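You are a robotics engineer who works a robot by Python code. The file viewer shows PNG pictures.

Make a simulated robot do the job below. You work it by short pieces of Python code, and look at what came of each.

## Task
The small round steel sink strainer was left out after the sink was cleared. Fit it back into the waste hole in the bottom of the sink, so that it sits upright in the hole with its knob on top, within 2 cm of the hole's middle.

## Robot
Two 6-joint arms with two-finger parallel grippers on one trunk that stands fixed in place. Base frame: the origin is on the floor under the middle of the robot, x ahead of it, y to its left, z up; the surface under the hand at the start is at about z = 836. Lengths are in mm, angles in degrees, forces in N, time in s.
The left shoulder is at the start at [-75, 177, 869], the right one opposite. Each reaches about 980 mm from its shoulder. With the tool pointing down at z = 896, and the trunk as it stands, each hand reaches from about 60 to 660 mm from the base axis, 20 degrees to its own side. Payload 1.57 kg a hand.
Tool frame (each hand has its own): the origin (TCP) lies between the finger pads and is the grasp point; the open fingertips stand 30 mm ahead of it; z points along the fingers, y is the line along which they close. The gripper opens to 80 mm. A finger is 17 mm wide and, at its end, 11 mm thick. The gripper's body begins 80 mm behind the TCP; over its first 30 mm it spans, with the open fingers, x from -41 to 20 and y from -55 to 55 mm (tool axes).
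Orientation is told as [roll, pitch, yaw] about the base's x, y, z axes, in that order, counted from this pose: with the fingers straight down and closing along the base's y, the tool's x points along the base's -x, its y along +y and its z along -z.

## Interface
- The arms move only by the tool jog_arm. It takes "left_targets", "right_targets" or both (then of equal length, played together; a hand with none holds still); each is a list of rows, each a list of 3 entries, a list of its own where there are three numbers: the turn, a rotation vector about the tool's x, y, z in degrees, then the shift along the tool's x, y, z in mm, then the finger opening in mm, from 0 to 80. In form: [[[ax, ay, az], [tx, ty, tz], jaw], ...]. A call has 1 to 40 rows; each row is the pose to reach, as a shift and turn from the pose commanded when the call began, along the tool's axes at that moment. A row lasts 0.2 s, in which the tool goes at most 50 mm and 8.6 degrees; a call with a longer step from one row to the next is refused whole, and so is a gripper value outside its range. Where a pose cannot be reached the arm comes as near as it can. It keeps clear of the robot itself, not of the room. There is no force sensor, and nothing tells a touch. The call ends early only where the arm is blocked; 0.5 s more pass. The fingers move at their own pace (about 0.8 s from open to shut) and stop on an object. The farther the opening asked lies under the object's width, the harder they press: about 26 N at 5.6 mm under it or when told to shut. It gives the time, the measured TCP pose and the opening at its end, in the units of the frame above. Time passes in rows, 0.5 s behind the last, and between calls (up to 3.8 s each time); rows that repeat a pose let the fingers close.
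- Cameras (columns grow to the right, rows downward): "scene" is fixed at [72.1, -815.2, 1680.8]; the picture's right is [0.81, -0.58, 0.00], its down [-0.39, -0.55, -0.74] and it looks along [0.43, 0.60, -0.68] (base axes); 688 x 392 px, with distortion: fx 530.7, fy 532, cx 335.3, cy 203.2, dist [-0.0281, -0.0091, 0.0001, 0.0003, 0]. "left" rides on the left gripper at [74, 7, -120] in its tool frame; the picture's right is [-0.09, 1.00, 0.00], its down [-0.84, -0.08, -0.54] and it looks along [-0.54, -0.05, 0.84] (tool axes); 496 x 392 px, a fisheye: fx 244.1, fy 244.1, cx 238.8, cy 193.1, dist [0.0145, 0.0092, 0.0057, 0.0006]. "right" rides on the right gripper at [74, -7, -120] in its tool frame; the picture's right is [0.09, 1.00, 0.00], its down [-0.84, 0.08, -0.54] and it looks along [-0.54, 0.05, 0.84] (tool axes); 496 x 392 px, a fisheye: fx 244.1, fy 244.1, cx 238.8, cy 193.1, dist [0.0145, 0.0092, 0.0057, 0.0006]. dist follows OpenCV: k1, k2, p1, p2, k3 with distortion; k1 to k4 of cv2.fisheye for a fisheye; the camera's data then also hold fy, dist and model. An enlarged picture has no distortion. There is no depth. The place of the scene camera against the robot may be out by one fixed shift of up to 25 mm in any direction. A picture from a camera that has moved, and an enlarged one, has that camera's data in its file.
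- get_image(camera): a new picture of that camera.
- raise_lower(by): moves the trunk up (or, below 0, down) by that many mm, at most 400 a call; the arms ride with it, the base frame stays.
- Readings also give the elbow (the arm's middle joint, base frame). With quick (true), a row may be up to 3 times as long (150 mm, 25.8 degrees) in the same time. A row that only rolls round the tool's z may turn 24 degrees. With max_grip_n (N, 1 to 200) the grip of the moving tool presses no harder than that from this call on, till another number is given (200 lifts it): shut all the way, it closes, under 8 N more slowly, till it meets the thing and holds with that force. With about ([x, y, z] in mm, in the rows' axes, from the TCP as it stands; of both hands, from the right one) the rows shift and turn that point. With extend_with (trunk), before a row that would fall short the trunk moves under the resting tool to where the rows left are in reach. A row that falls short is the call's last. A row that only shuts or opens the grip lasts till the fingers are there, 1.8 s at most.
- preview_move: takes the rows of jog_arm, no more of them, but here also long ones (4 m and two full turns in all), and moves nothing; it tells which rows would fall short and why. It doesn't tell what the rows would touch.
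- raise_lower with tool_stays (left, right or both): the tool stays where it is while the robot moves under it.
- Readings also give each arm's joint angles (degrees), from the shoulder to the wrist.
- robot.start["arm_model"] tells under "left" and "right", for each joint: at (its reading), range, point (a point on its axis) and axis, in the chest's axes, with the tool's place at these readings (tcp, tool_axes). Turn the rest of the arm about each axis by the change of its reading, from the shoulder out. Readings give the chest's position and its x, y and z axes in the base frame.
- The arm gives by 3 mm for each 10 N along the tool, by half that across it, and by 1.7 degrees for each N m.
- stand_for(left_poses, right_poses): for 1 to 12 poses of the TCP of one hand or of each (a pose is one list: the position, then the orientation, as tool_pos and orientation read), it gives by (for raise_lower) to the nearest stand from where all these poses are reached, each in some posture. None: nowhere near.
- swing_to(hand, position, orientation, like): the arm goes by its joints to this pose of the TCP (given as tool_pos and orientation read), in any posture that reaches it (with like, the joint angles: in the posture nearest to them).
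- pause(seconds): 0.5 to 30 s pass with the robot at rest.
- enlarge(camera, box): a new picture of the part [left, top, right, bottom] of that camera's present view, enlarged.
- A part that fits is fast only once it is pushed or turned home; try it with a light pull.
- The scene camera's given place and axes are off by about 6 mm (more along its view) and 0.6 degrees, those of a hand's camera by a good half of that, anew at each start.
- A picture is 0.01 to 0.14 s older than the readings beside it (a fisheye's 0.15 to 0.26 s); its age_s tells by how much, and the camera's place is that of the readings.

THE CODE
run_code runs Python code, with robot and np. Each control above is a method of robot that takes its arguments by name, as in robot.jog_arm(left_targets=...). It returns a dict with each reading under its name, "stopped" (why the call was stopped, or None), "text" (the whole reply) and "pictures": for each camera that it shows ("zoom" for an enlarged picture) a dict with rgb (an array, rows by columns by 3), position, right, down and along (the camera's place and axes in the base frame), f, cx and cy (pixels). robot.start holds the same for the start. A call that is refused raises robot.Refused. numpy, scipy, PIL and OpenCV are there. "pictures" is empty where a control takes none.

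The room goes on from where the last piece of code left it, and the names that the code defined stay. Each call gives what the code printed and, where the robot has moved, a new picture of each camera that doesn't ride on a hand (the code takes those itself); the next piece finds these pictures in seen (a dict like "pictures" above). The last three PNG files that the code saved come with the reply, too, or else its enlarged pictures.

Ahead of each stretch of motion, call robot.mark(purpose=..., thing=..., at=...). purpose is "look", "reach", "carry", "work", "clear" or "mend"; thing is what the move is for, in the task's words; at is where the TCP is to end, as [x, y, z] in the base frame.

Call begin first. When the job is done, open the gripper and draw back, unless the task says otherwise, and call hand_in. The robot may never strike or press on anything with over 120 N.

Request:
begin()

```text
The code runs in /workdir/runs/start0.
time_s: 0.0
left_tool_pos: [498.7, 87.8, 1037.2]
left_orientation: [0.0, 0.0, 0.0]
left_opening: 80.0
left_joint angles: [-10.3, 22.2, 0.0, 56.1, -2.1, 78.8, 10.5]
left_elbow: [112.9, 152.6, 1155.6]
right_tool_pos: [359.8, -256.0, 1141.1]
right_orientation: [0.0, 0.0, 0.0]
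right_opening: 80.0
right_joint angles: [13.5, 2.6, 0.0, 44.7, 2.7, 78.9, -13.8]
right_elbow: [8.5, -179.0, 1202.6]
trunk travel left (down, up): [-150.0, 178.0]
chest position: [-104.0, 0.2, 875.5]
chest axes: [[0.9802, -0.0002, -0.198], [0.0002, 1.0, 0.0], [0.198, 0.0, 0.9802]]
at 0 s; pictures: scene
```

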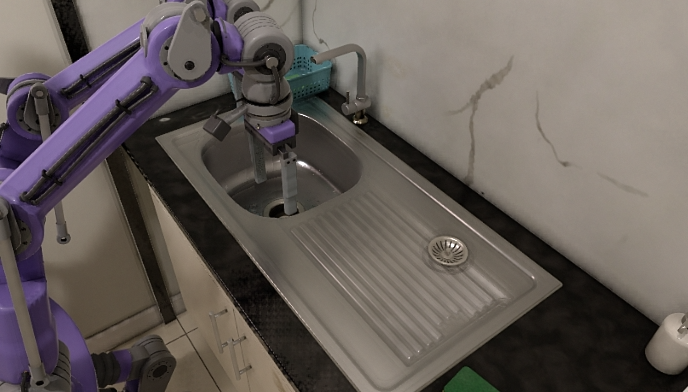

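```python
from PIL import Image
import json
print({k:v for k,v in robot.start.items() if k not in('pictures',)})
P={}
for c in ['scene','left','right']:
    r=robot.get_image(camera=c)
    p=r['pictures'][c]; P[c]=p
    print(c,{k:v for k,v in p.items() if k!='rgb'})
    Image.fromarray(p['rgb']).resize((p['rgb'].shape[1]*2,p['rgb'].shape[0]*2),Image.LANCZOS).save(f'{c}.png')
```

```text
{'stopped': None, 'text': 'time_s: 0.0\nleft_tool_pos: [498.7, 87.8, 1037.2]\nleft_orientation: [0.0, 0.0, 0.0]\nleft_opening: 80.0\nleft_joint angles: [-10.3, 22.2, 0.0, 56.1, -2.1, 78.8, 10.5]\nleft_elbow: [112.9, 152.6, 1155.6]\nright_tool_pos: [359.8, -256.0, 1141.1]\nright_orientation: [0.0, 0.0, 0.0]\nright_opening: 80.0\nright_joint angles: [13.5, 2.6, 0.0, 44.7, 2.7, 78.9, -13.8]\nright_elbow: [8.5, -179.0, 1202.6]\ntrunk travel left (down, up): [-150.0, 178.0]\nchest position: [-104.0, 0.2, 875.5]\nchest axes: [[0.9802, -0.0002, -0.198], [0.0002, 1.0, 0.0], [0.198, 0.0, 0.9802]]', 'time_s': 0.0, 'left_tool_pos': [498.7, 87.8, 1037.2], 'left_orientation': [0.0, 0.0, 0.0], 'left_opening': 80.0, 'left_joint angles': [-10.3, 22.2, 0.0, 56.1, -2.1, 78.8, 10.5], 'left_elbow': [112.9, 152.6, 1155.6], 'right_tool_pos': [359.8, -256.0, 1141.1], 'right_orientation': [0.0, 0.0, 0.0], 'right_opening': 80.0, 'right_joint angles': [13.5, 2.6, 0.0, 44.7, 2.7, 78.9, -13.8], 'right_elbow': [8.5, -179.0, 1202.6], 'trunk travel left (down, up)': [-150.0, 178.0], 'chest position': [-104.0, 0.2, 875.5], 'chest axes': [[0.9802, -0.0002, -0.198], [0.0002, 1.0, 0.0], [0.198, 0.0, 0.9802]], 'arm_model': {'left': {'at': [-10.33, 22.23, 0.0, 56.11, -2.07, 78.76, 10.53], 'range': [[-129.0, 129.0], [-52.0, 84.0], [0.0, 0.0], [28.0, 167.0], [-164.0, 164.0], [-115.0, 115.0], [-172.0, 172.0]], 'point': [[30.0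, 176.6, -161.9], [30.0, 176.6, 0.0], [68.3, 169.6, 95.3], [157.7, 153.3, 317.7], [416.5, 106.1, 494.3], [514.8, 88.2, 494.3], [527.7, 88.1, 430.6]], 'axis': [[0.0, 0.0, 1.0], [0.0, 0.0, 0.0], [0.0, 0.0, 0.0], [0.0, 0.0, 0.0], [-0.9838, 0.1794, 0.0], [0.1793, 0.9831, 0.0362], [-0.1981, 0.0, 0.9802]], 'slides': [False, False, False, False, False, False, False], 'tcp': [558.4, 88.1, 278.7], 'tool_axes': [[-0.9802, 0.0002, -0.1981], [0.0002, 1.0, 0.0], [0.1981, 0.0, -0.9802]]}, 'right': {'at': [13.55, 2.6, 0.0, 44.74, 2.71, 78.9, -13.8], 'range': [[-129.0, 129.0], [-52.0, 84.0], [0.0, 0.0], [28.0, 167.0], [-164.0, 164.0], [-115.0, 115.0], [-172.0, 172.0]], 'point': [[30.0, -176.6, -161.9], [30.0, -176.6, 0.0], [34.5, -177.7, 102.9], [45.1, -180.2, 342.8], [261.9, -232.4, 567.9], [359.1, -255.9, 567.9], [372.0, -255.9, 504.1]], 'axis': [[0.0, 0.0, -1.0], [0.0, 0.0, 0.0], [0.0, 0.0, 0.0], [0.0, 0.0, 0.0], [0.9722, -0.2342, 0.0], [0.234, 0.9711, 0.0473], [0.1981, 0.0, -0.9802]], 'slides': [False, False, False, False, False, False, False], 'tcp': [402.7, -255.8, 352.2], 'tool_axes': [[-0.9802, 0.0002, -0.1981], [0.0002, 1.0, 0.0001], [0.1981, 0.0, -0.9802]]}}}
scene {'position': array([  72.1, -815.2, 1680.8]), 'right': array([ 0.8143, -0.5804,  0.    ]), 'down': array([-0.3919, -0.5498, -0.7377]), 'along': array([ 0.4281,  0.6007, -0.6752]), 'f': 530.7, 'cx': 335.3, 'cy': 203.2, 'fy': 532.0, 'dist': array([-0.0281, -0.0091,  0.0001,  0.0003,  0.    ]), 'model': 'radial', 'age_s': 0.109}
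left {'position': array([ 423.4,   95.6, 1158.2]), 'right': array([ 0.0922,  0.9957, -0.0015]), 'down': array([ 0.8374, -0.0767,  0.5412]), 'along': array([ 0.5388, -0.0512, -0.8409]), 'f': 244.1, 'cx': 238.8, 'cy': 193.1, 'fy': 244.1, 'dist': array([0.0145, 0.0092, 0.0057, 0.0006]), 'model': 'fisheye', 'age_s': 0.175}
right {'position': array([ 286.7, -263.6, 1259.5]), 'right': array([-9.110e-02,  9.959e-01,  3.000e-04]), 'down': array([0.837 , 0.0763, 0.5419]), 'along': array([ 0.5396,  0.0496, -0.8404]), 'f': 244.1, 'cx': 238.8, 'cy': 193.1, 'fy': 244.1, 'dist': array([0.0145, 0.0092, 0.0057, 0.0006]), 'model': 'fisheye', 'age_s': 0.22}
at 0 s; pictures: scene.png, left.png, right.png
```

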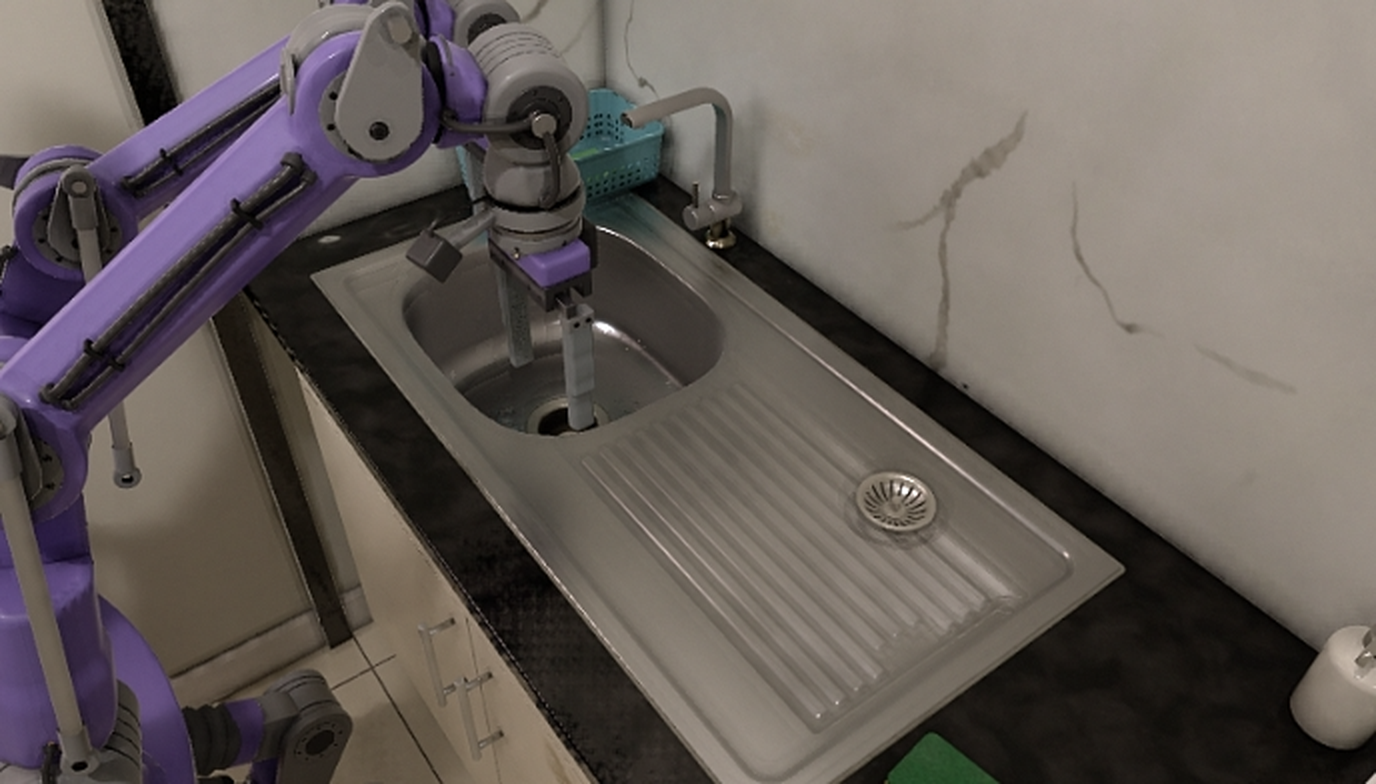

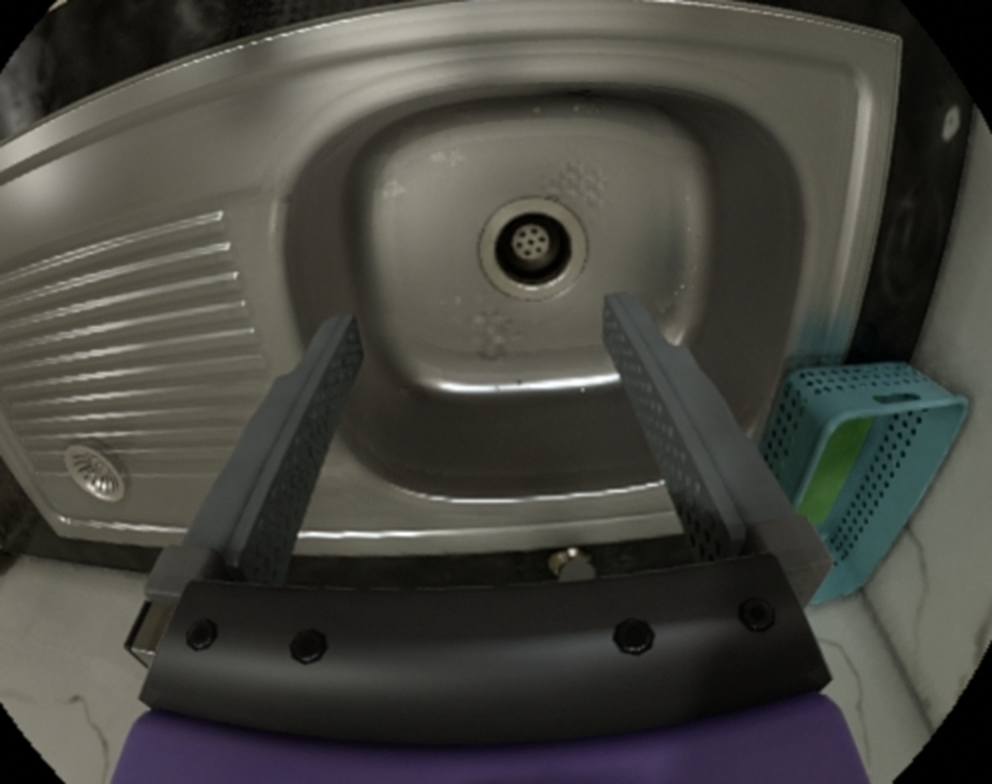

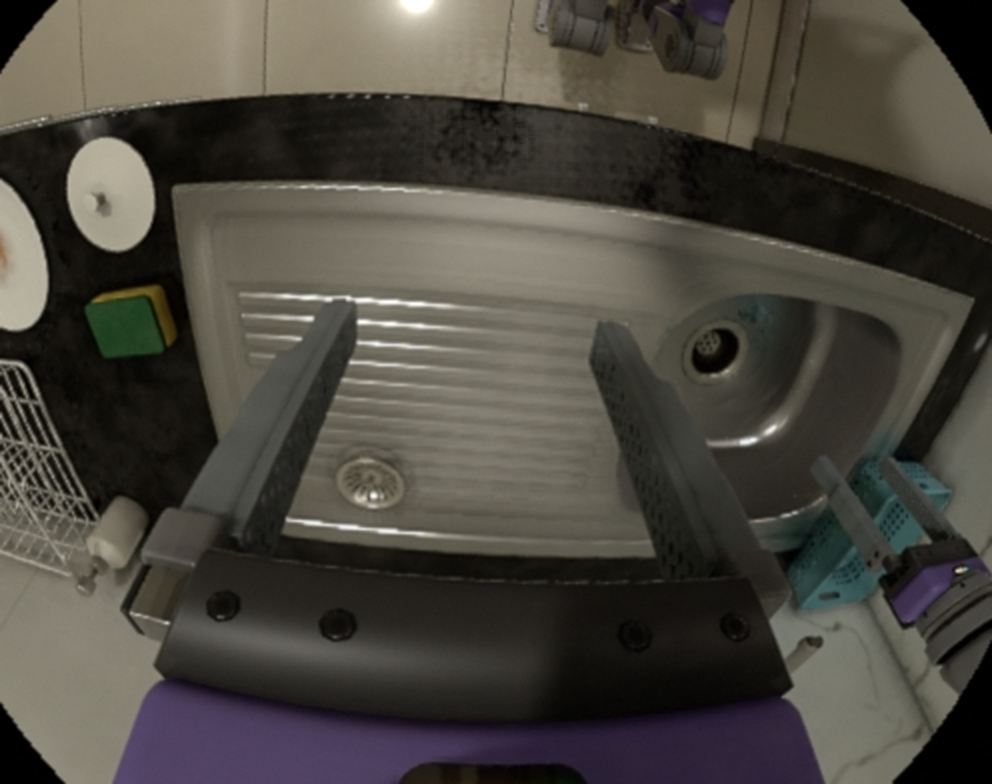

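```python
Z={}
def zoom(c,box,name):
    r=robot.enlarge(camera=c,box=box)
    p=r['pictures']['zoom']; Z[name]=p
    Image.fromarray(p['rgb']).save(name+'.png')
    print(name,p['rgb'].shape,{k:v for k,v in p.items() if k!='rgb'})
    return p
zoom('scene',[408,220,488,280],'s_str')
zoom('right',[150,212,220,270],'r_str')
zoom('left',[18,205,78,265],'l_str')
```

```text
s_str (389, 688, 3) {'position': array([  72.1, -815.2, 1680.8]), 'right': array([ 0.8143, -0.5804,  0.    ]), 'down': array([-0.3919, -0.5498, -0.7377]), 'along': array([ 0.4281,  0.6007, -0.6752]), 'f': 3431.2, 'cx': -386.3, 'cy': -108.5, 'age_s': 0.109}
r_str (496, 496, 3) {'position': array([ 286.7, -263.6, 1259.5]), 'right': array([-9.110e-02,  9.959e-01,  3.000e-04]), 'down': array([0.837 , 0.0763, 0.5419]), 'along': array([ 0.5396,  0.0496, -0.8404]), 'f': 1572.2, 'cx': 617.4, 'cy': -80.9, 'age_s': 0.22}
l_str (496, 496, 3) {'position': array([ 423.4,   95.6, 1158.2]), 'right': array([ 0.0922,  0.9957, -0.0015]), 'down': array([ 0.8374, -0.0767,  0.5412]), 'along': array([ 0.5388, -0.0512, -0.8409]), 'f': 976.8, 'cx': 1244.1, 'cy': 17.4, 'age_s': 0.175}
at 0 s; pictures: s_str.png, r_str.png, l_str.png
```

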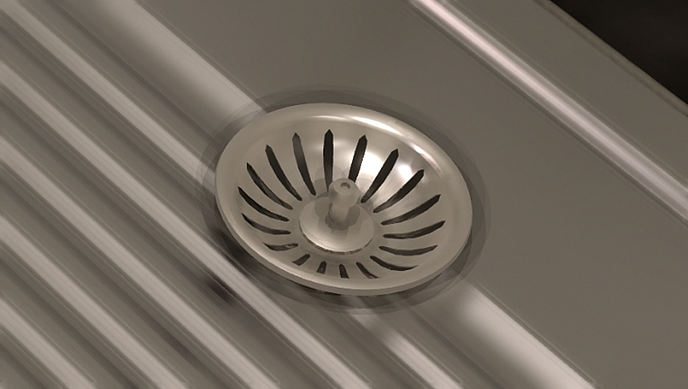

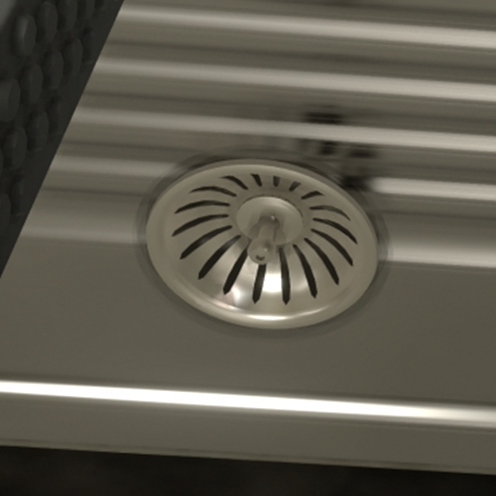

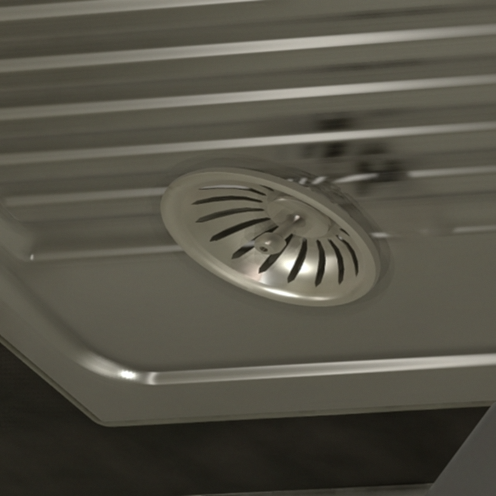

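```python
import cv2
def ray(p,u,v):
    m=p.get('model')
    if m=='fisheye':
        K=np.array([[p['f'],0,p['cx']],[0,p['fy'],p['cy']],[0,0,1.]])
        x,y=cv2.fisheye.undistortPoints(np.array([[[u,v]]],float),K,np.array(p['dist'],float))[0,0]
    elif m=='radial':
        K=np.array([[p['f'],0,p['cx']],[0,p['fy'],p['cy']],[0,0,1.]])
        x,y=cv2.undistortPoints(np.array([[[u,v]]],float),K,np.array(p['dist'],float))[0,0]
    else:
        x=(u-p['cx'])/p['f']; y=(v-p['cy'])/p['f']
    d=x*np.array(p['right'])+y*np.array(p['down'])+np.array(p['along'])
    return np.array(p['position'],float),d/np.linalg.norm(d)
def tri(rs):
    A=np.zeros((3,3));b=np.zeros(3)
    for o,d in rs:
        M=np.eye(3)-np.outer(d,d);A+=M;b+=M@o
    X=np.linalg.solve(A,b)
    return X,[round(float(np.linalg.norm(np.cross(X-o,d))),1) for o,d in rs]
def onz(p,u,v,z):
    o,d=ray(p,u,v);return o+d*(z-o[2])/d[2]
def proj(p,X):
    X=np.atleast_2d(X)-p['position']
    c=np.stack([X@p['right'],X@p['down'],X@p['along']],1)
    m=p.get('model')
    if m is None:
        return np.stack([p['cx']+p['f']*c[:,0]/c[:,2],p['cy']+p['f']*c[:,1]/c[:,2]],1)
    K=np.array([[p['f'],0,p['cx']],[0,p['fy'],p['cy']],[0,0,1.]])
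    if m=='fisheye':
        return cv2.fisheye.projectPoints(c[None],np.zeros(3),np.zeros(3),K,np.array(p['dist'],float))[0][0]
    return cv2.projectPoints(c,np.zeros(3),np.zeros(3),K,np.array(p['dist'],float))[0][:,0]
rs=[ray(Z['s_str'],344.5,186),ray(Z['r_str'],261,257),ray(Z['l_str'],265,247)]
print('knob',tri(rs),tri(rs[1:]),tri(rs[:2]))
rs=[ray(Z['s_str'],337,222),ray(Z['r_str'],268,221),ray(Z['l_str'],297,217)]
print('knob base',tri(rs),tri(rs[1:]),tri(rs[:2]))
zoom('left',[230,88,302,160],'l_hole')
zoom('right',[328,146,388,206],'r_hole')
zoom('scene',[245,180,325,230],'s_hole')
```

```text
knob (array([ 690.96179856, -346.67033013,  867.02356871]), [6.2, 4.4, 3.8]) (array([ 693.37270046, -351.45206316,  860.52448957]), [0.8, 0.8]) (array([ 687.00622087, -348.32650599,  874.02793998]), [4.5, 4.5])
knob base (array([ 690.49979324, -347.03259702,  850.01667749]), [6.6, 4.8, 4.1]) (array([ 693.25190102, -352.2967214 ,  842.673158  ]), [0.9, 0.9]) (array([ 686.01027759, -348.92620557,  857.99837093]), [4.7, 4.7])
l_hole (496, 496, 3) {'position': array([ 423.4,   95.6, 1158.2]), 'right': array([ 0.0922,  0.9957, -0.0015]), 'down': array([ 0.8374, -0.0767,  0.5412]), 'along': array([ 0.5388, -0.0512, -0.8409]), 'f': 1494.0, 'cx': 65.7, 'cy': 699.9, 'age_s': 0.175}
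r_hole (496, 496, 3) {'position': array([ 286.7, -263.6, 1259.5]), 'right': array([-9.110e-02,  9.959e-01,  3.000e-04]), 'down': array([0.837 , 0.0763, 0.5419]), 'along': array([ 0.5396,  0.0496, -0.8404]), 'f': 1539.4, 'cx': -588.2, 'cy': 372.4, 'age_s': 0.22}
s_hole (389, 688, 3) {'position': array([  72.1, -815.2, 1680.8]), 'right': array([ 0.8143, -0.5804,  0.    ]), 'down': array([-0.3919, -0.5498, -0.7377]), 'along': array([ 0.4281,  0.6007, -0.6752]), 'f': 4130.3, 'cx': 735.5, 'cy': 180.3, 'age_s': 0.109}
at 0 s; pictures: l_hole.png, r_hole.png, s_hole.png
```

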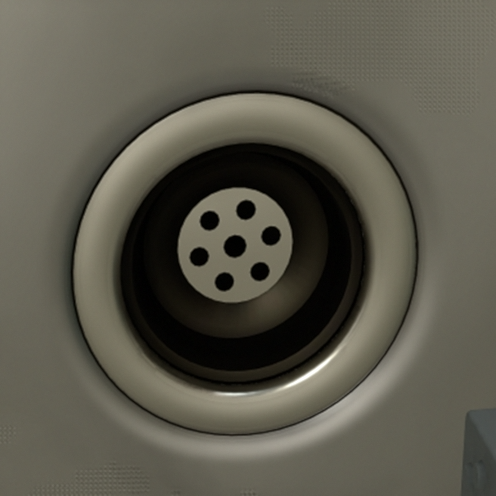

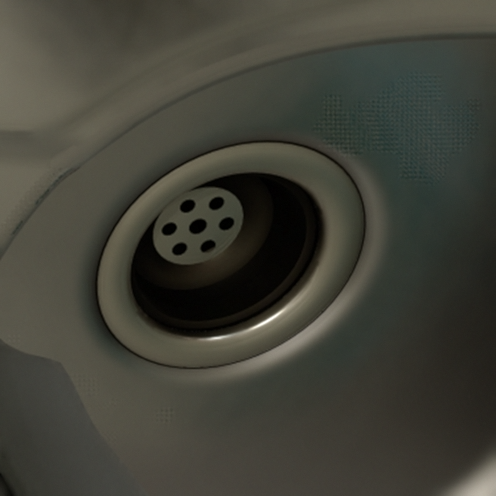

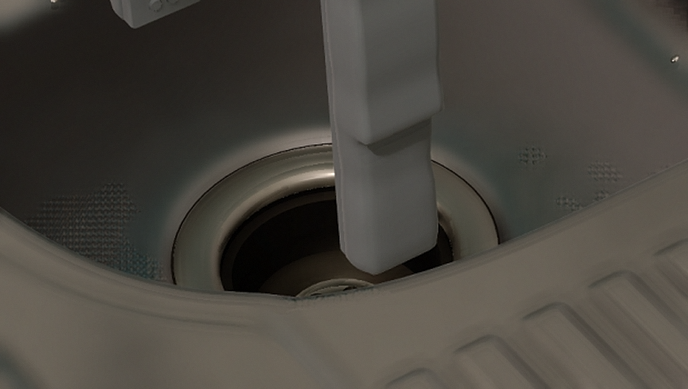

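```python
from scipy.optimize import least_squares
def fitcircle(obs,x0,tilt=False):
    def res(x):
        c=x[:3];R=x[3]
        n=np.array([x[4],x[5],1.]) if tilt else np.array([0,0,1.])
        n/=np.linalg.norm(n);out=[]
        for p,pts in obs:
            for u,v in pts:
                o,d=ray(p,u,v);X=o+d*((c-o)@n)/(d@n);out.append(np.linalg.norm(X-c)-R)
        return np.array(out)
    x0=list(x0)+([0,0] if tilt else [])
    s=least_squares(res,x0);return np.round(s.x,3),np.round(np.std(s.fun),2)
print('grid centre',tri([ray(Z['l_hole'],235,246),ray(Z['r_hole'],198,226)]))
lo=[(250,91),(72,280),(240,435),(418,245),(130,146),(370,140),(373,366),(112,375)]
ro=[(270,141),(96,290),(188,368),(366,220),(310,317),(170,176)]
print('flange outer',fitcircle([(Z['l_hole'],lo),(Z['r_hole'],ro)],[550,100,680,55]))
li=[(250,143),(121,272),(240,388),(366,250)]
ri=[(255,172),(131,280),(200,335),(325,228)]
print('flange inner',fitcircle([(Z['l_hole'],li),(Z['r_hole'],ri)],[550,100,680,40]))
for n in ['s_str','r_str','l_str']:
    im=Image.fromarray(Z[n]['rgb']); 
    im.resize((im.width*2,im.height*2),Image.BICUBIC).save(n+'.png')
```

```text
grid centre (array([588.25283516, 141.78373421, 603.89644977]), [2.3, 2.3])
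flange outer (array([587.805, 142.046, 637.587,  59.197]), np.float64(2.08))
flange inner (array([588.339, 141.836, 634.498,  42.998]), np.float64(1.7))
at 0 s; pictures: s_str.png, r_str.png, l_str.png
```

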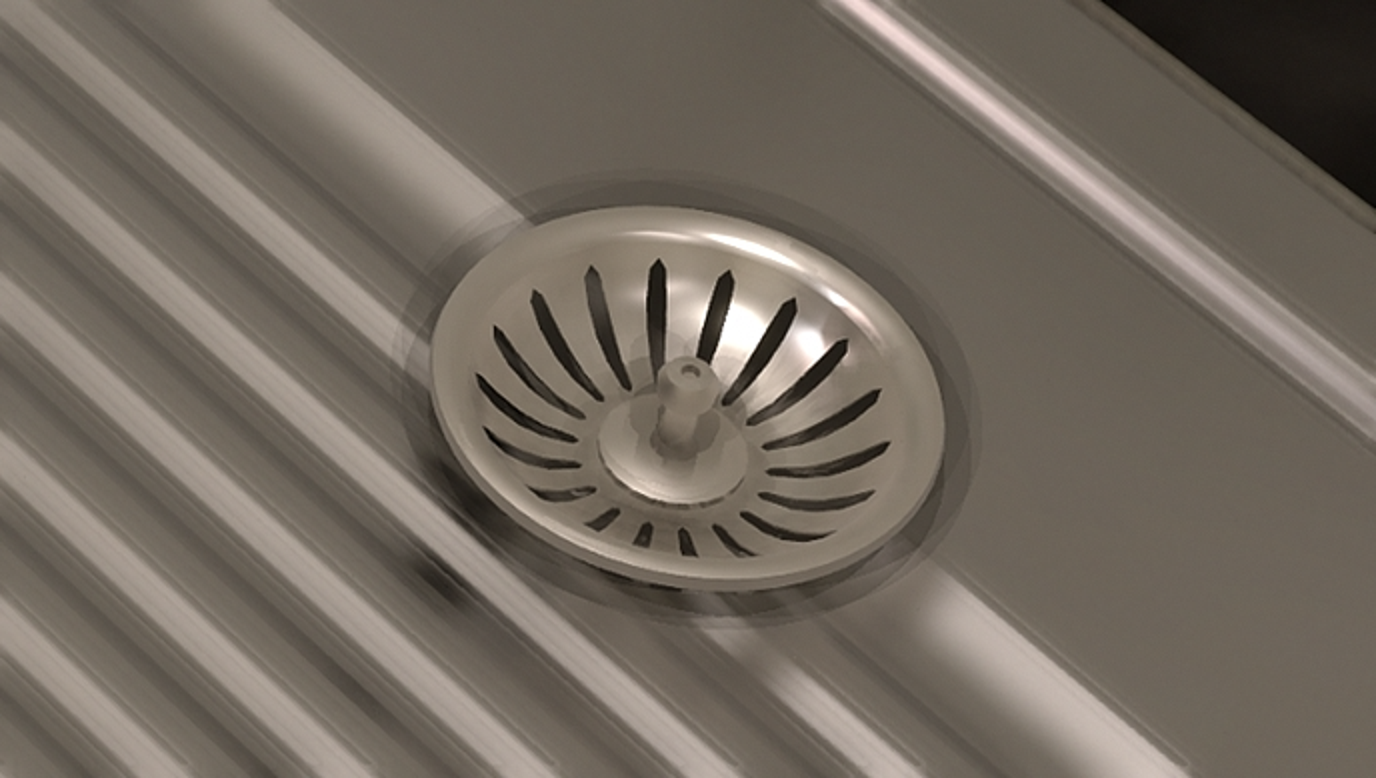

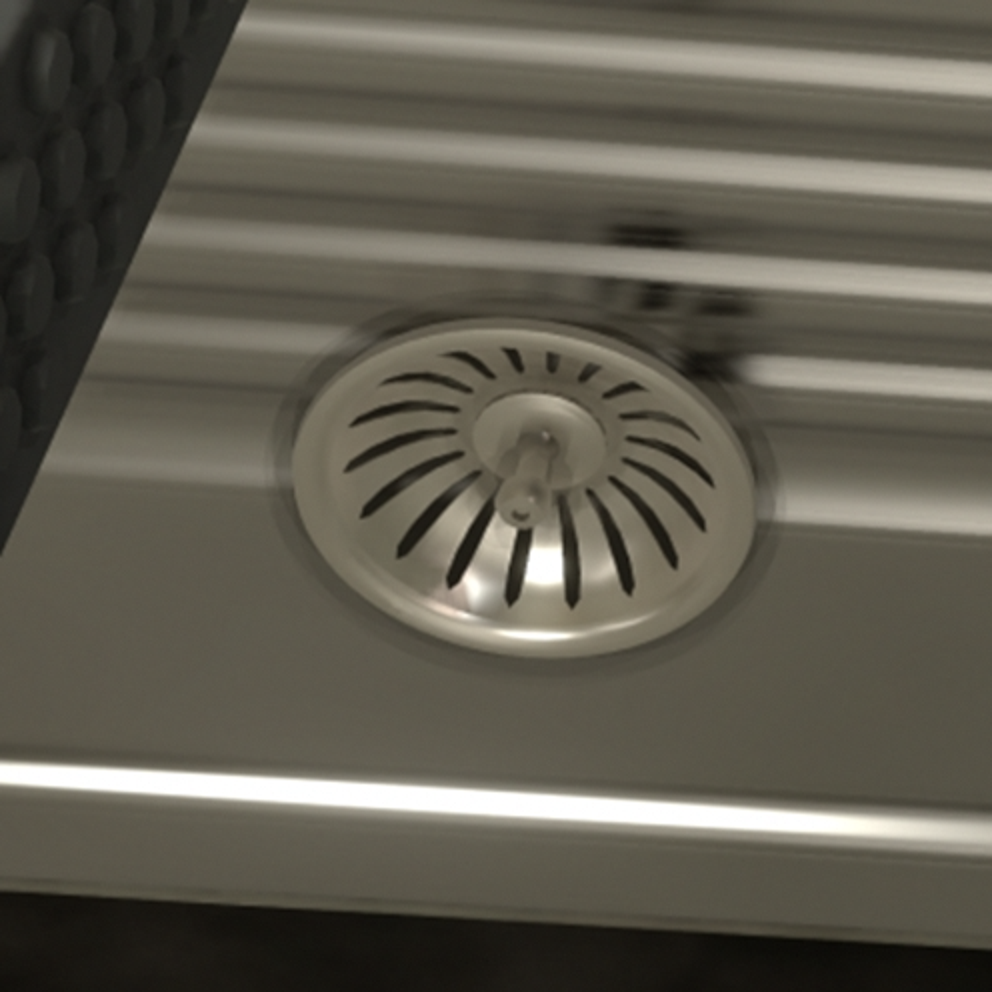

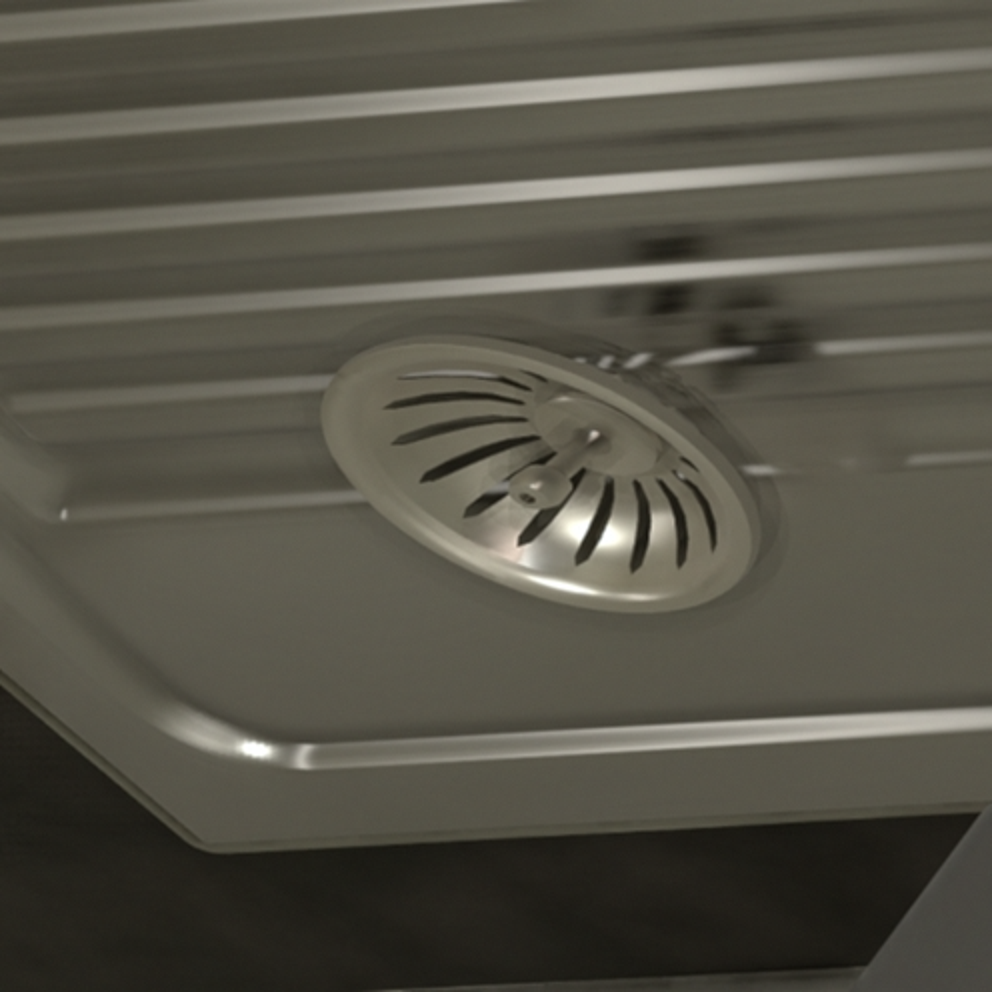

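```python
h=lambda L:[((u+.5)/2-.5,(v+.5)/2-.5) for u,v in L]
so=h([(432,360),(640,206),(944,425),(740,578),(520,222),(850,282),(500,500),(880,540)])
ro=h([(293,470),(490,327),(755,510),(555,657),(400,612),(700,610),(660,378),(350,372)])
lo=h([(322,410),(430,343),(753,540),(640,612),(450,552),(620,398)])
print(fitcircle([(Z['r_str'],ro),(Z['l_str'],lo)],[690,-350,855,40]))
print(fitcircle([(Z['r_str'],ro),(Z['l_str'],lo)],[690,-350,855,40],True))
print(fitcircle([(Z['s_str'],so),(Z['r_str'],ro),(Z['l_str'],lo)],[690,-350,855,40],True))
# knob width
print('knob width', (719-657)/2/3431*np.linalg.norm(np.array([691,-349,862])-Z['s_str']['position']), (546-496)/2/1572*np.linalg.norm(np.array([691,-349,862])-Z['r_str']['position'])*0.85)
# sink rim
for nm,pts in [('rim',[(143,125),(160,75),(200,47),(265,41),(340,45),(385,65),(402,120),(395,180),(330,241),(250,251),(190,242),(160,200)])]:
    for u,v in pts: print(np.round(onz(P['left'],u,v,836)))
print('tap tip',tri([ray(P['scene'],314,60),ray(P['right'],408,320)]))
print('tap base',tri([ray(P['scene'],360,120),ray(P['left'],286,282)]))
for pose in ([691,-349,885,0,0,0],[588,142,660,0,0,0]):
    print(robot.stand_for(right_poses=[pose]))
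print(robot.stand_for(right_poses=[[691,-349,885,0,0,0],[588,142,660,0,0,0]]))
print(robot.stand_for(left_poses=[[691,-349,885,0,0,0],[588,142,660,0,0,0]]))
```

```text
(array([ 694.009, -351.79 ,  856.438,   39.85 ]), np.float64(0.98))
(array([ 6.94140e+02, -3.51861e+02,  8.56412e+02,  4.04970e+01,
        1.90000e-02, -1.60000e-02]), np.float64(0.8))
(array([ 6.91520e+02, -3.44903e+02,  8.62308e+02,  4.02700e+01,
       -5.00000e-03, -4.80000e-02]), np.float64(4.57))
knob width 10.185487393541456 7.750763608830018
[503. -49. 836.]
[438. -10. 836.]
[410.  48. 836.]
[411. 129. 836.]
[416. 227. 836.]
[439. 297. 836.]
[520. 338. 836.]
[628. 349. 836.]
[755. 240. 836.]
[762.  85. 836.]
[729. -24. 836.]
[631. -55. 836.]
tap tip (array([ 709.73889962,  159.16847304, 1071.39490912]), [7.9, 7.9])
tap base (array([847.0665147 , 155.0513345 , 855.77125315]), [1.8, 1.8])
{'stopped': None, 'text': 'by: None', 'by': None, 'pictures': {}}
{'stopped': None, 'text': 'by: None', 'by': None, 'pictures': {}}
{'stopped': None, 'text': 'by: None', 'by': None, 'pictures': {}}
{'stopped': None, 'text': 'by: None', 'by': None, 'pictures': {}}
at 0 s; pictures: scene
```

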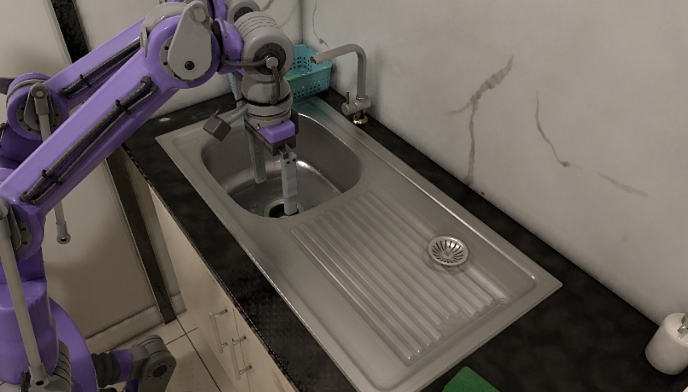

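```python
for hand in ['right','left']:
  for name,pos in [('str',[693,-351,880]),('hole',[588,142,660])]:
    for yaw in ([0,-15] if name=='str' else [0,25]):
      out=[]
      for pitch in [0,-5,-10,-15,-20,-25,-30,-40,-50]:
        r=robot.stand_for(**{hand+'_poses':[pos+[0,pitch,yaw]]})
        out.append((pitch,r['by']))
      print(hand,name,yaw,out)
```

```text
right str 0 [(0, None), (-5, None), (-10, None), (-15, None), (-20, 100.0), (-25, 100.0), (-30, 100.0), (-40, 100.0), (-50, 100.0)]
right str -15 [(0, None), (-5, None), (-10, None), (-15, None), (-20, 100.0), (-25, 100.0), (-30, 100.0), (-40, 100.0), (-50, 100.0)]
right hole 0 [(0, None), (-5, 0.0), (-10, 0.0), (-15, 0.0), (-20, 0.0), (-25, 0.0), (-30, 0.0), (-40, 0.0), (-50, 0.0)]
right hole 25 [(0, None), (-5, 0.0), (-10, 0.0), (-15, 0.0), (-20, 0.0), (-25, 0.0), (-30, 0.0), (-40, 0.0), (-50, 0.0)]
left str 0 [(0, None), (-5, None), (-10, None), (-15, None), (-20, None), (-25, None), (-30, None), (-40, None), (-50, None)]
left str -15 [(0, None), (-5, None), (-10, None), (-15, None), (-20, None), (-25, None), (-30, None), (-40, None), (-50, None)]
left hole 0 [(0, 100.0), (-5, 0.0), (-10, 0.0), (-15, 0.0), (-20, 0.0), (-25, 0.0), (-30, 0.0), (-40, 0.0), (-50, 0.0)]
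left hole 25 [(0, 100.0), (-5, 0.0), (-10, 0.0), (-15, 0.0), (-20, 0.0), (-25, 0.0), (-30, 0.0), (-40, 0.0), (-50, 0.0)]
at 0 s; pictures: scene
```

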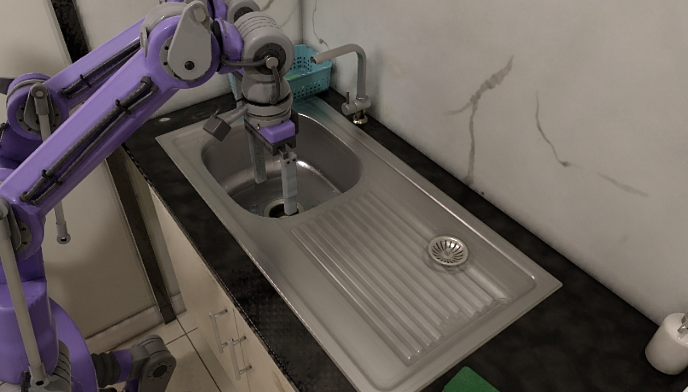

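```python
from scipy.spatial.transform import Rotation as Rot
R0=np.diag([-1.,1,-1])
def Rof(o): return Rot.from_euler('xyz',o,degrees=True).as_matrix()@R0
def row(p0,o0,p,o,jaw):
    A=Rof(o0);B=Rof(o)
    return [Rot.from_matrix(A.T@B).as_rotvec(degrees=True).tolist(),(A.T@(np.array(p,float)-np.array(p0,float))).tolist(),float(jaw)]
p0=robot.start['right_tool_pos'];o0=robot.start['right_orientation']
for pitch in [-15,-20,-25,-30,-35,-40]:
    r=robot.preview_move(right_targets=[row(p0,o0,[680,-349,885],[0,pitch,-12],30)])
    print(pitch,r['text'])
for pitch in [-10,-20,-30]:
    r=robot.preview_move(right_targets=[row(p0,o0,[560,130,950],[0,pitch,25],30),row(p0,o0,[580,138,670],[0,pitch,25],30)])
    print(pitch,r['text'])
```

```text
-15 right hand would fall short: row 1 (row 1: the arm is stretched; short by 18.0 mm and 1.0 degrees; the last pose is in reach with the trunk moved by 150.0 mm; with extend_with the robot looks for a place from which the rows are in reach)
-20 every row is in reach
-25 every row is in reach
-30 every row is in reach
-35 every row is in reach
-40 every row is in reach
-10 right hand would fall short: row 1, 2 (row 1: the arm would meet the other arm; short by 133.0 mm and 7.0 degrees; another posture of the arm reaches the last pose; with extend_with the robot looks for a place from which the rows are in reach)
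-20 right hand would fall short: row 1, 2 (row 1: the arm would meet the other arm; short by 124.0 mm and 8.0 degrees; another posture of the arm reaches the last pose; with extend_with the robot looks for a place from which the rows are in reach)
-30 right hand would fall short: row 1, 2 (row 1: the arm would meet the other arm; short by 105.0 mm and 9.0 degrees; another posture of the arm reaches the last pose; with extend_with the robot looks for a place from which the rows are in reach)
at 0 s; pictures: scene
```

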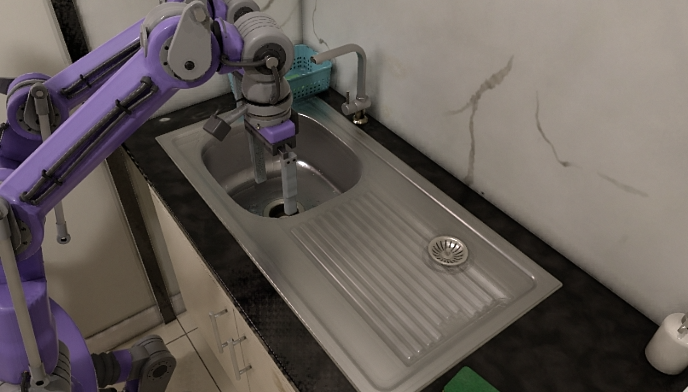

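```python
print('sink corner',np.round(onz(P['scene'],156,137,836)),np.round(onz(P['left'],450,19,836)))
print('counter/wall left',np.round(onz(P['scene'],150,117,836)),np.round(onz(P['scene'],230,93,836)),np.round(onz(P['left'],482,60,836)),np.round(onz(P['left'],460,175,836)))
print('back wall',np.round(onz(P['scene'],470,186,836)),np.round(onz(P['scene'],650,322,836)))
for u,v in [(265,55),(215,62),(186,85),(183,130),(200,180),(260,192),(340,160),(346,100),(325,62)]: print('floor',np.round(onz(P['left'],u,v,645)))
pl=robot.start['left_tool_pos'];ol=robot.start['left_orientation']
for L,yl in [([400,300,1060],0),([380,320,1060],-15),([350,320,1080],-15)]:
  for pitch in [-23]:
    a=robot.preview_move(left_targets=[row(pl,ol,L,[0,0,yl],80)]*5,right_targets=[row(p0,o0,[660,-345,950],[0,pitch,-12],30),row(p0,o0,[686,-351,872],[0,pitch,-12],30),row(p0,o0,[660,-330,950],[0,pitch,-12],30),row(p0,o0,[560,125,950],[0,pitch,28],30),row(p0,o0,[578,137,650],[0,pitch,28],30)])
    print(L,a['text'])
```

```text
sink corner [363. 440. 836.] [353. 415. 836.]
counter/wall left [386. 545. 836.] [634. 529. 836.] [405. 503. 836.] [627. 521. 836.]
back wall [ 912. -204.  836.] [ 903. -687.  836.]
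floor [432. 146. 645.]
floor [437.  46. 645.]
floor [477. -20. 645.]
floor [575. -43. 645.]
floor [706. -26. 645.]
floor [754. 117. 645.]
floor [679. 318. 645.]
floor [531. 321. 645.]
floor [449. 271. 645.]
[400, 300, 1060] every row is in reach
[380, 320, 1060] every row is in reach
[350, 320, 1080] every row is in reach
at 0 s; pictures: scene
```

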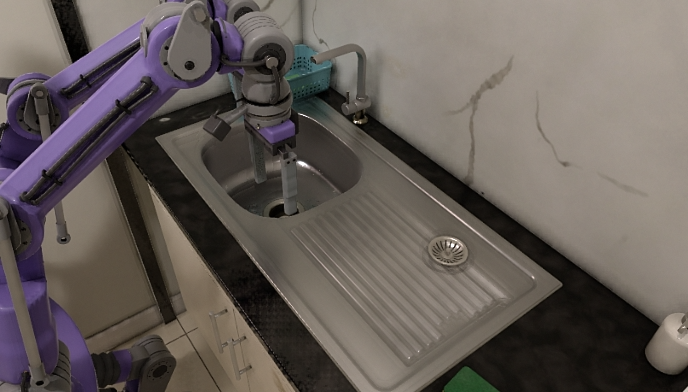

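```python
from scipy.spatial.transform import Slerp
cur={'left':[np.array(pl),list(ol),80.],'right':[np.array(p0),list(o0),80.]}
def ease(n):
    t=np.arange(1,n+1)/n
    return 0.5-0.5*np.cos(np.pi*t)
def line(hand,p,o,jaw,n):
    a,oa,ja=cur[hand]
    S=Slerp([0,1],Rot.from_euler('xyz',[oa,o],degrees=True))
    return [row(a,oa,a+(np.array(p)-a)*s,S(min(s,1)).as_euler('xyz',degrees=True),ja+(jaw-ja)*s) for s in ease(n)]
def show(r):
    print(r['text'])
K=np.array([693,-351,862.]); og=[0,-23,-12]
d=Rof(og)[:,2]
pre=K-d*80
L=[400,300,1060];oL=[0,0,-15]
n=14
rr=line('right',pre,og,30,n); ll=line('left',L,oL,80,n)
print(pre,robot.preview_move(left_targets=ll,right_targets=rr)['text'])
robot.mark(purpose='reach',thing='sink strainer',at=pre.tolist())
r=robot.jog_arm(left_targets=ll,right_targets=rr);show(r)
cur['right']=[pre,og,30.];cur['left']=[np.array(L,float),oL,80.]
def shot(c,name=None,s=2):
    p=robot.get_image(camera=c)['pictures'][c]; name=name or c; P[name]=p
    Image.fromarray(p['rgb']).resize((p['rgb'].shape[1]*s,p['rgb'].shape[0]*s),Image.LANCZOS).save(name+'.png'); return p
p=shot('right','right1'); shot('left','left1')
u,v=proj(p,K)[0];print(u,v)
zoom('right',[int(u-60),int(v-60),int(u+60),int(v+60)],'r_str1')
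```

```text
[ 662.42458273 -344.50099443  935.64038828] every row is in reach
time_s: 3.8
left_tool_pos: [398.5, 301.1, 1058.2]
left_orientation: [-0.2, 0.0, -14.9]
left_opening: 80.0
left_joint angles: [18.1, 4.5, 0.0, 61.0, 3.7, 79.3, -33.3]
left_elbow: [16.2, 185.3, 1198.5]
right_tool_pos: [664.5, -344.6, 933.9]
right_orientation: [-0.1, -22.9, -11.9]
right_opening: 29.8
right_joint angles: [14.3, 39.2, 0.0, 66.6, 4.0, 56.1, -3.0]
right_elbow: [186.0, -231.3, 1089.1]
left joints allow a turn about the tool's z of: [130.0, -200.0]
right joints allow a turn about the tool's z of: [170.0, -170.0]
trunk travel left (down, up): [-150.0, 178.0]
chest position: [-104.0, 0.2, 875.5]
chest axes: [[0.9802, 0.0, -0.198], [0.0, 1.0, 0.0], [0.198, 0.0, 0.9802]]
239.93416130704873 140.7861133466115
r_str1 (496, 496, 3) {'position': array([ 549.6, -328.4, 1015.4]), 'right': array([ 0.1255,  0.9915, -0.0351]), 'down': array([ 0.5632, -0.0421,  0.8253]), 'along': array([ 0.8168, -0.1233, -0.5636]), 'f': 919.9, 'cx': 246.8, 'cy': 468.3, 'age_s': 0.208}
at 4 s; pictures: scene, right1.png, left1.png, r_str1.png
```

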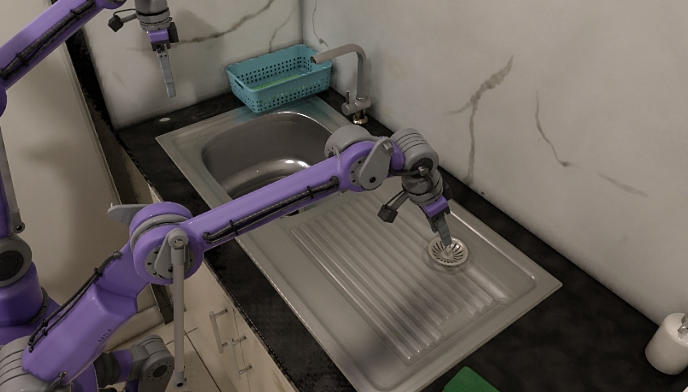

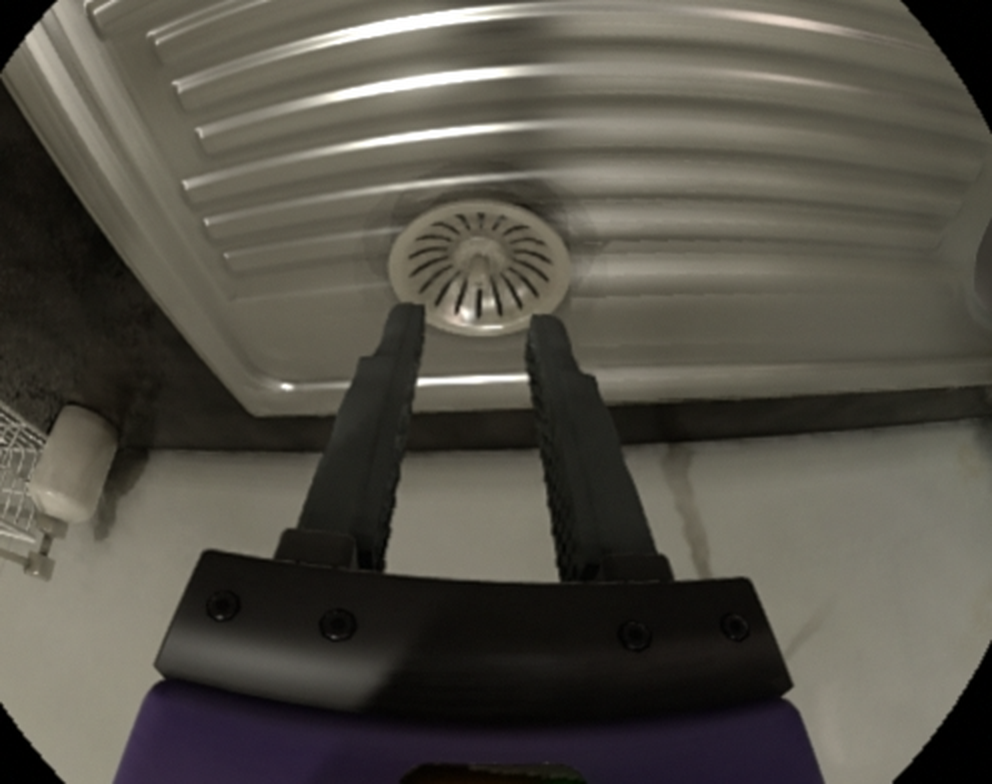

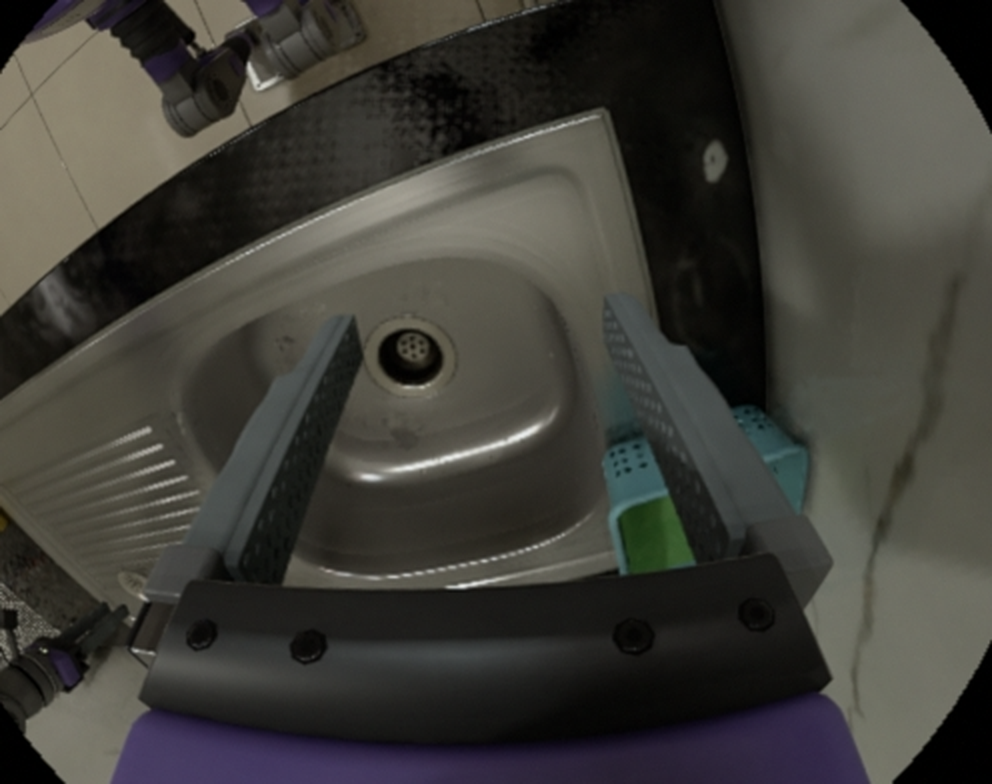

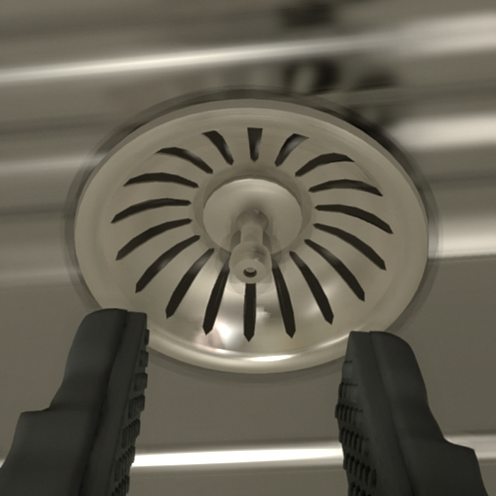

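```python
k0=ray(Z['r_str'],260.3,256.5);k1=ray(Z['r_str1'],250,272);kl=ray(Z['l_str'],264,248)
print('knob top',tri([k0,k1]),tri([k1,kl]),tri([k0,k1,kl]))
r1=[(76,235),(250,107),(427,250),(255,372),(120,155),(380,158),(165,347),(400,312)]
print(fitcircle([(Z['r_str'],ro),(Z['r_str1'],r1),(Z['l_str'],lo)],[690,-350,855,40],True))
print(fitcircle([(Z['r_str'],ro),(Z['r_str1'],r1)],[690,-350,855,40]))
zoom('scene',[408,200,488,280],'s_str1')
zoom('left',[178,150,234,206],'l_hole1')
tp=np.array(r['right_tool_pos']);Rt=Rof(r['right_orientation'])
pts=np.array([tp+Rt@[x,y,30] for y in(-15,15) for x in (-8.5,0,8.5)])
print(np.round(proj(Z['r_str1'],pts),1)); print(np.round(proj(Z['s_str1'],pts),1))
im=Image.fromarray(Z['s_str1']['rgb']);im.resize((im.width*2,im.height*2),Image.BICUBIC).save('s1.png')
im=Image.fromarray(Z['l_hole1']['rgb']);im.save('l1.png')
im=Image.fromarray(Z['r_str1']['rgb']);im.resize((im.width*2,im.height*2),Image.BICUBIC).save('r1.png')
```

```text
knob top (array([ 698.1663505 , -352.35884153,  857.24060752]), [0.4, 0.4]) (array([ 693.544361  , -351.38988075,  861.16474915]), [1.0, 1.0]) (array([ 693.6625225 , -351.56492268,  861.09075651]), [0.2, 1.0, 1.0])
(array([ 6.94747e+02, -3.51739e+02,  8.56345e+02,  4.00360e+01,
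        1.30000e-02, -1.20000e-02]), np.float64(1.02))
(array([ 697.709, -352.078,  853.715,   39.956]), np.float64(0.76))
s_str1 (389, 688, 3) {'position': array([  72.1, -815.2, 1680.8]), 'right': array([ 0.8143, -0.5804,  0.    ]), 'down': array([-0.3919, -0.5498, -0.7377]), 'along': array([ 0.4281,  0.6007, -0.6752]), 'f': 2577.1, 'cx': -204.5, 'cy': 15.3, 'age_s': 0.097}
l_hole1 (496, 496, 3) {'position': array([ 330.1,  328.3, 1181.2]), 'right': array([ 0.3454,  0.9385, -0.0013]), 'down': array([ 0.7883, -0.2893,  0.543 ]), 'along': array([ 0.5092, -0.1887, -0.8398]), 'f': 1850.3, 'cx': 503.4, 'cy': 366.1, 'age_s': 0.163}
[[168.6 402.9]
 [170.7 361.8]
 [172.8 318.2]
 [328.8 415.3]
 [335.2 374.9]
 [342.  332.1]]
[[366.3 216.2]
 [348.8 227.4]
 [331.3 238.6]
 [326.7 167.9]
 [309.5 178.9]
 [292.3 189.8]]
at 4 s; pictures: s1.png, l1.png, r1.png
```

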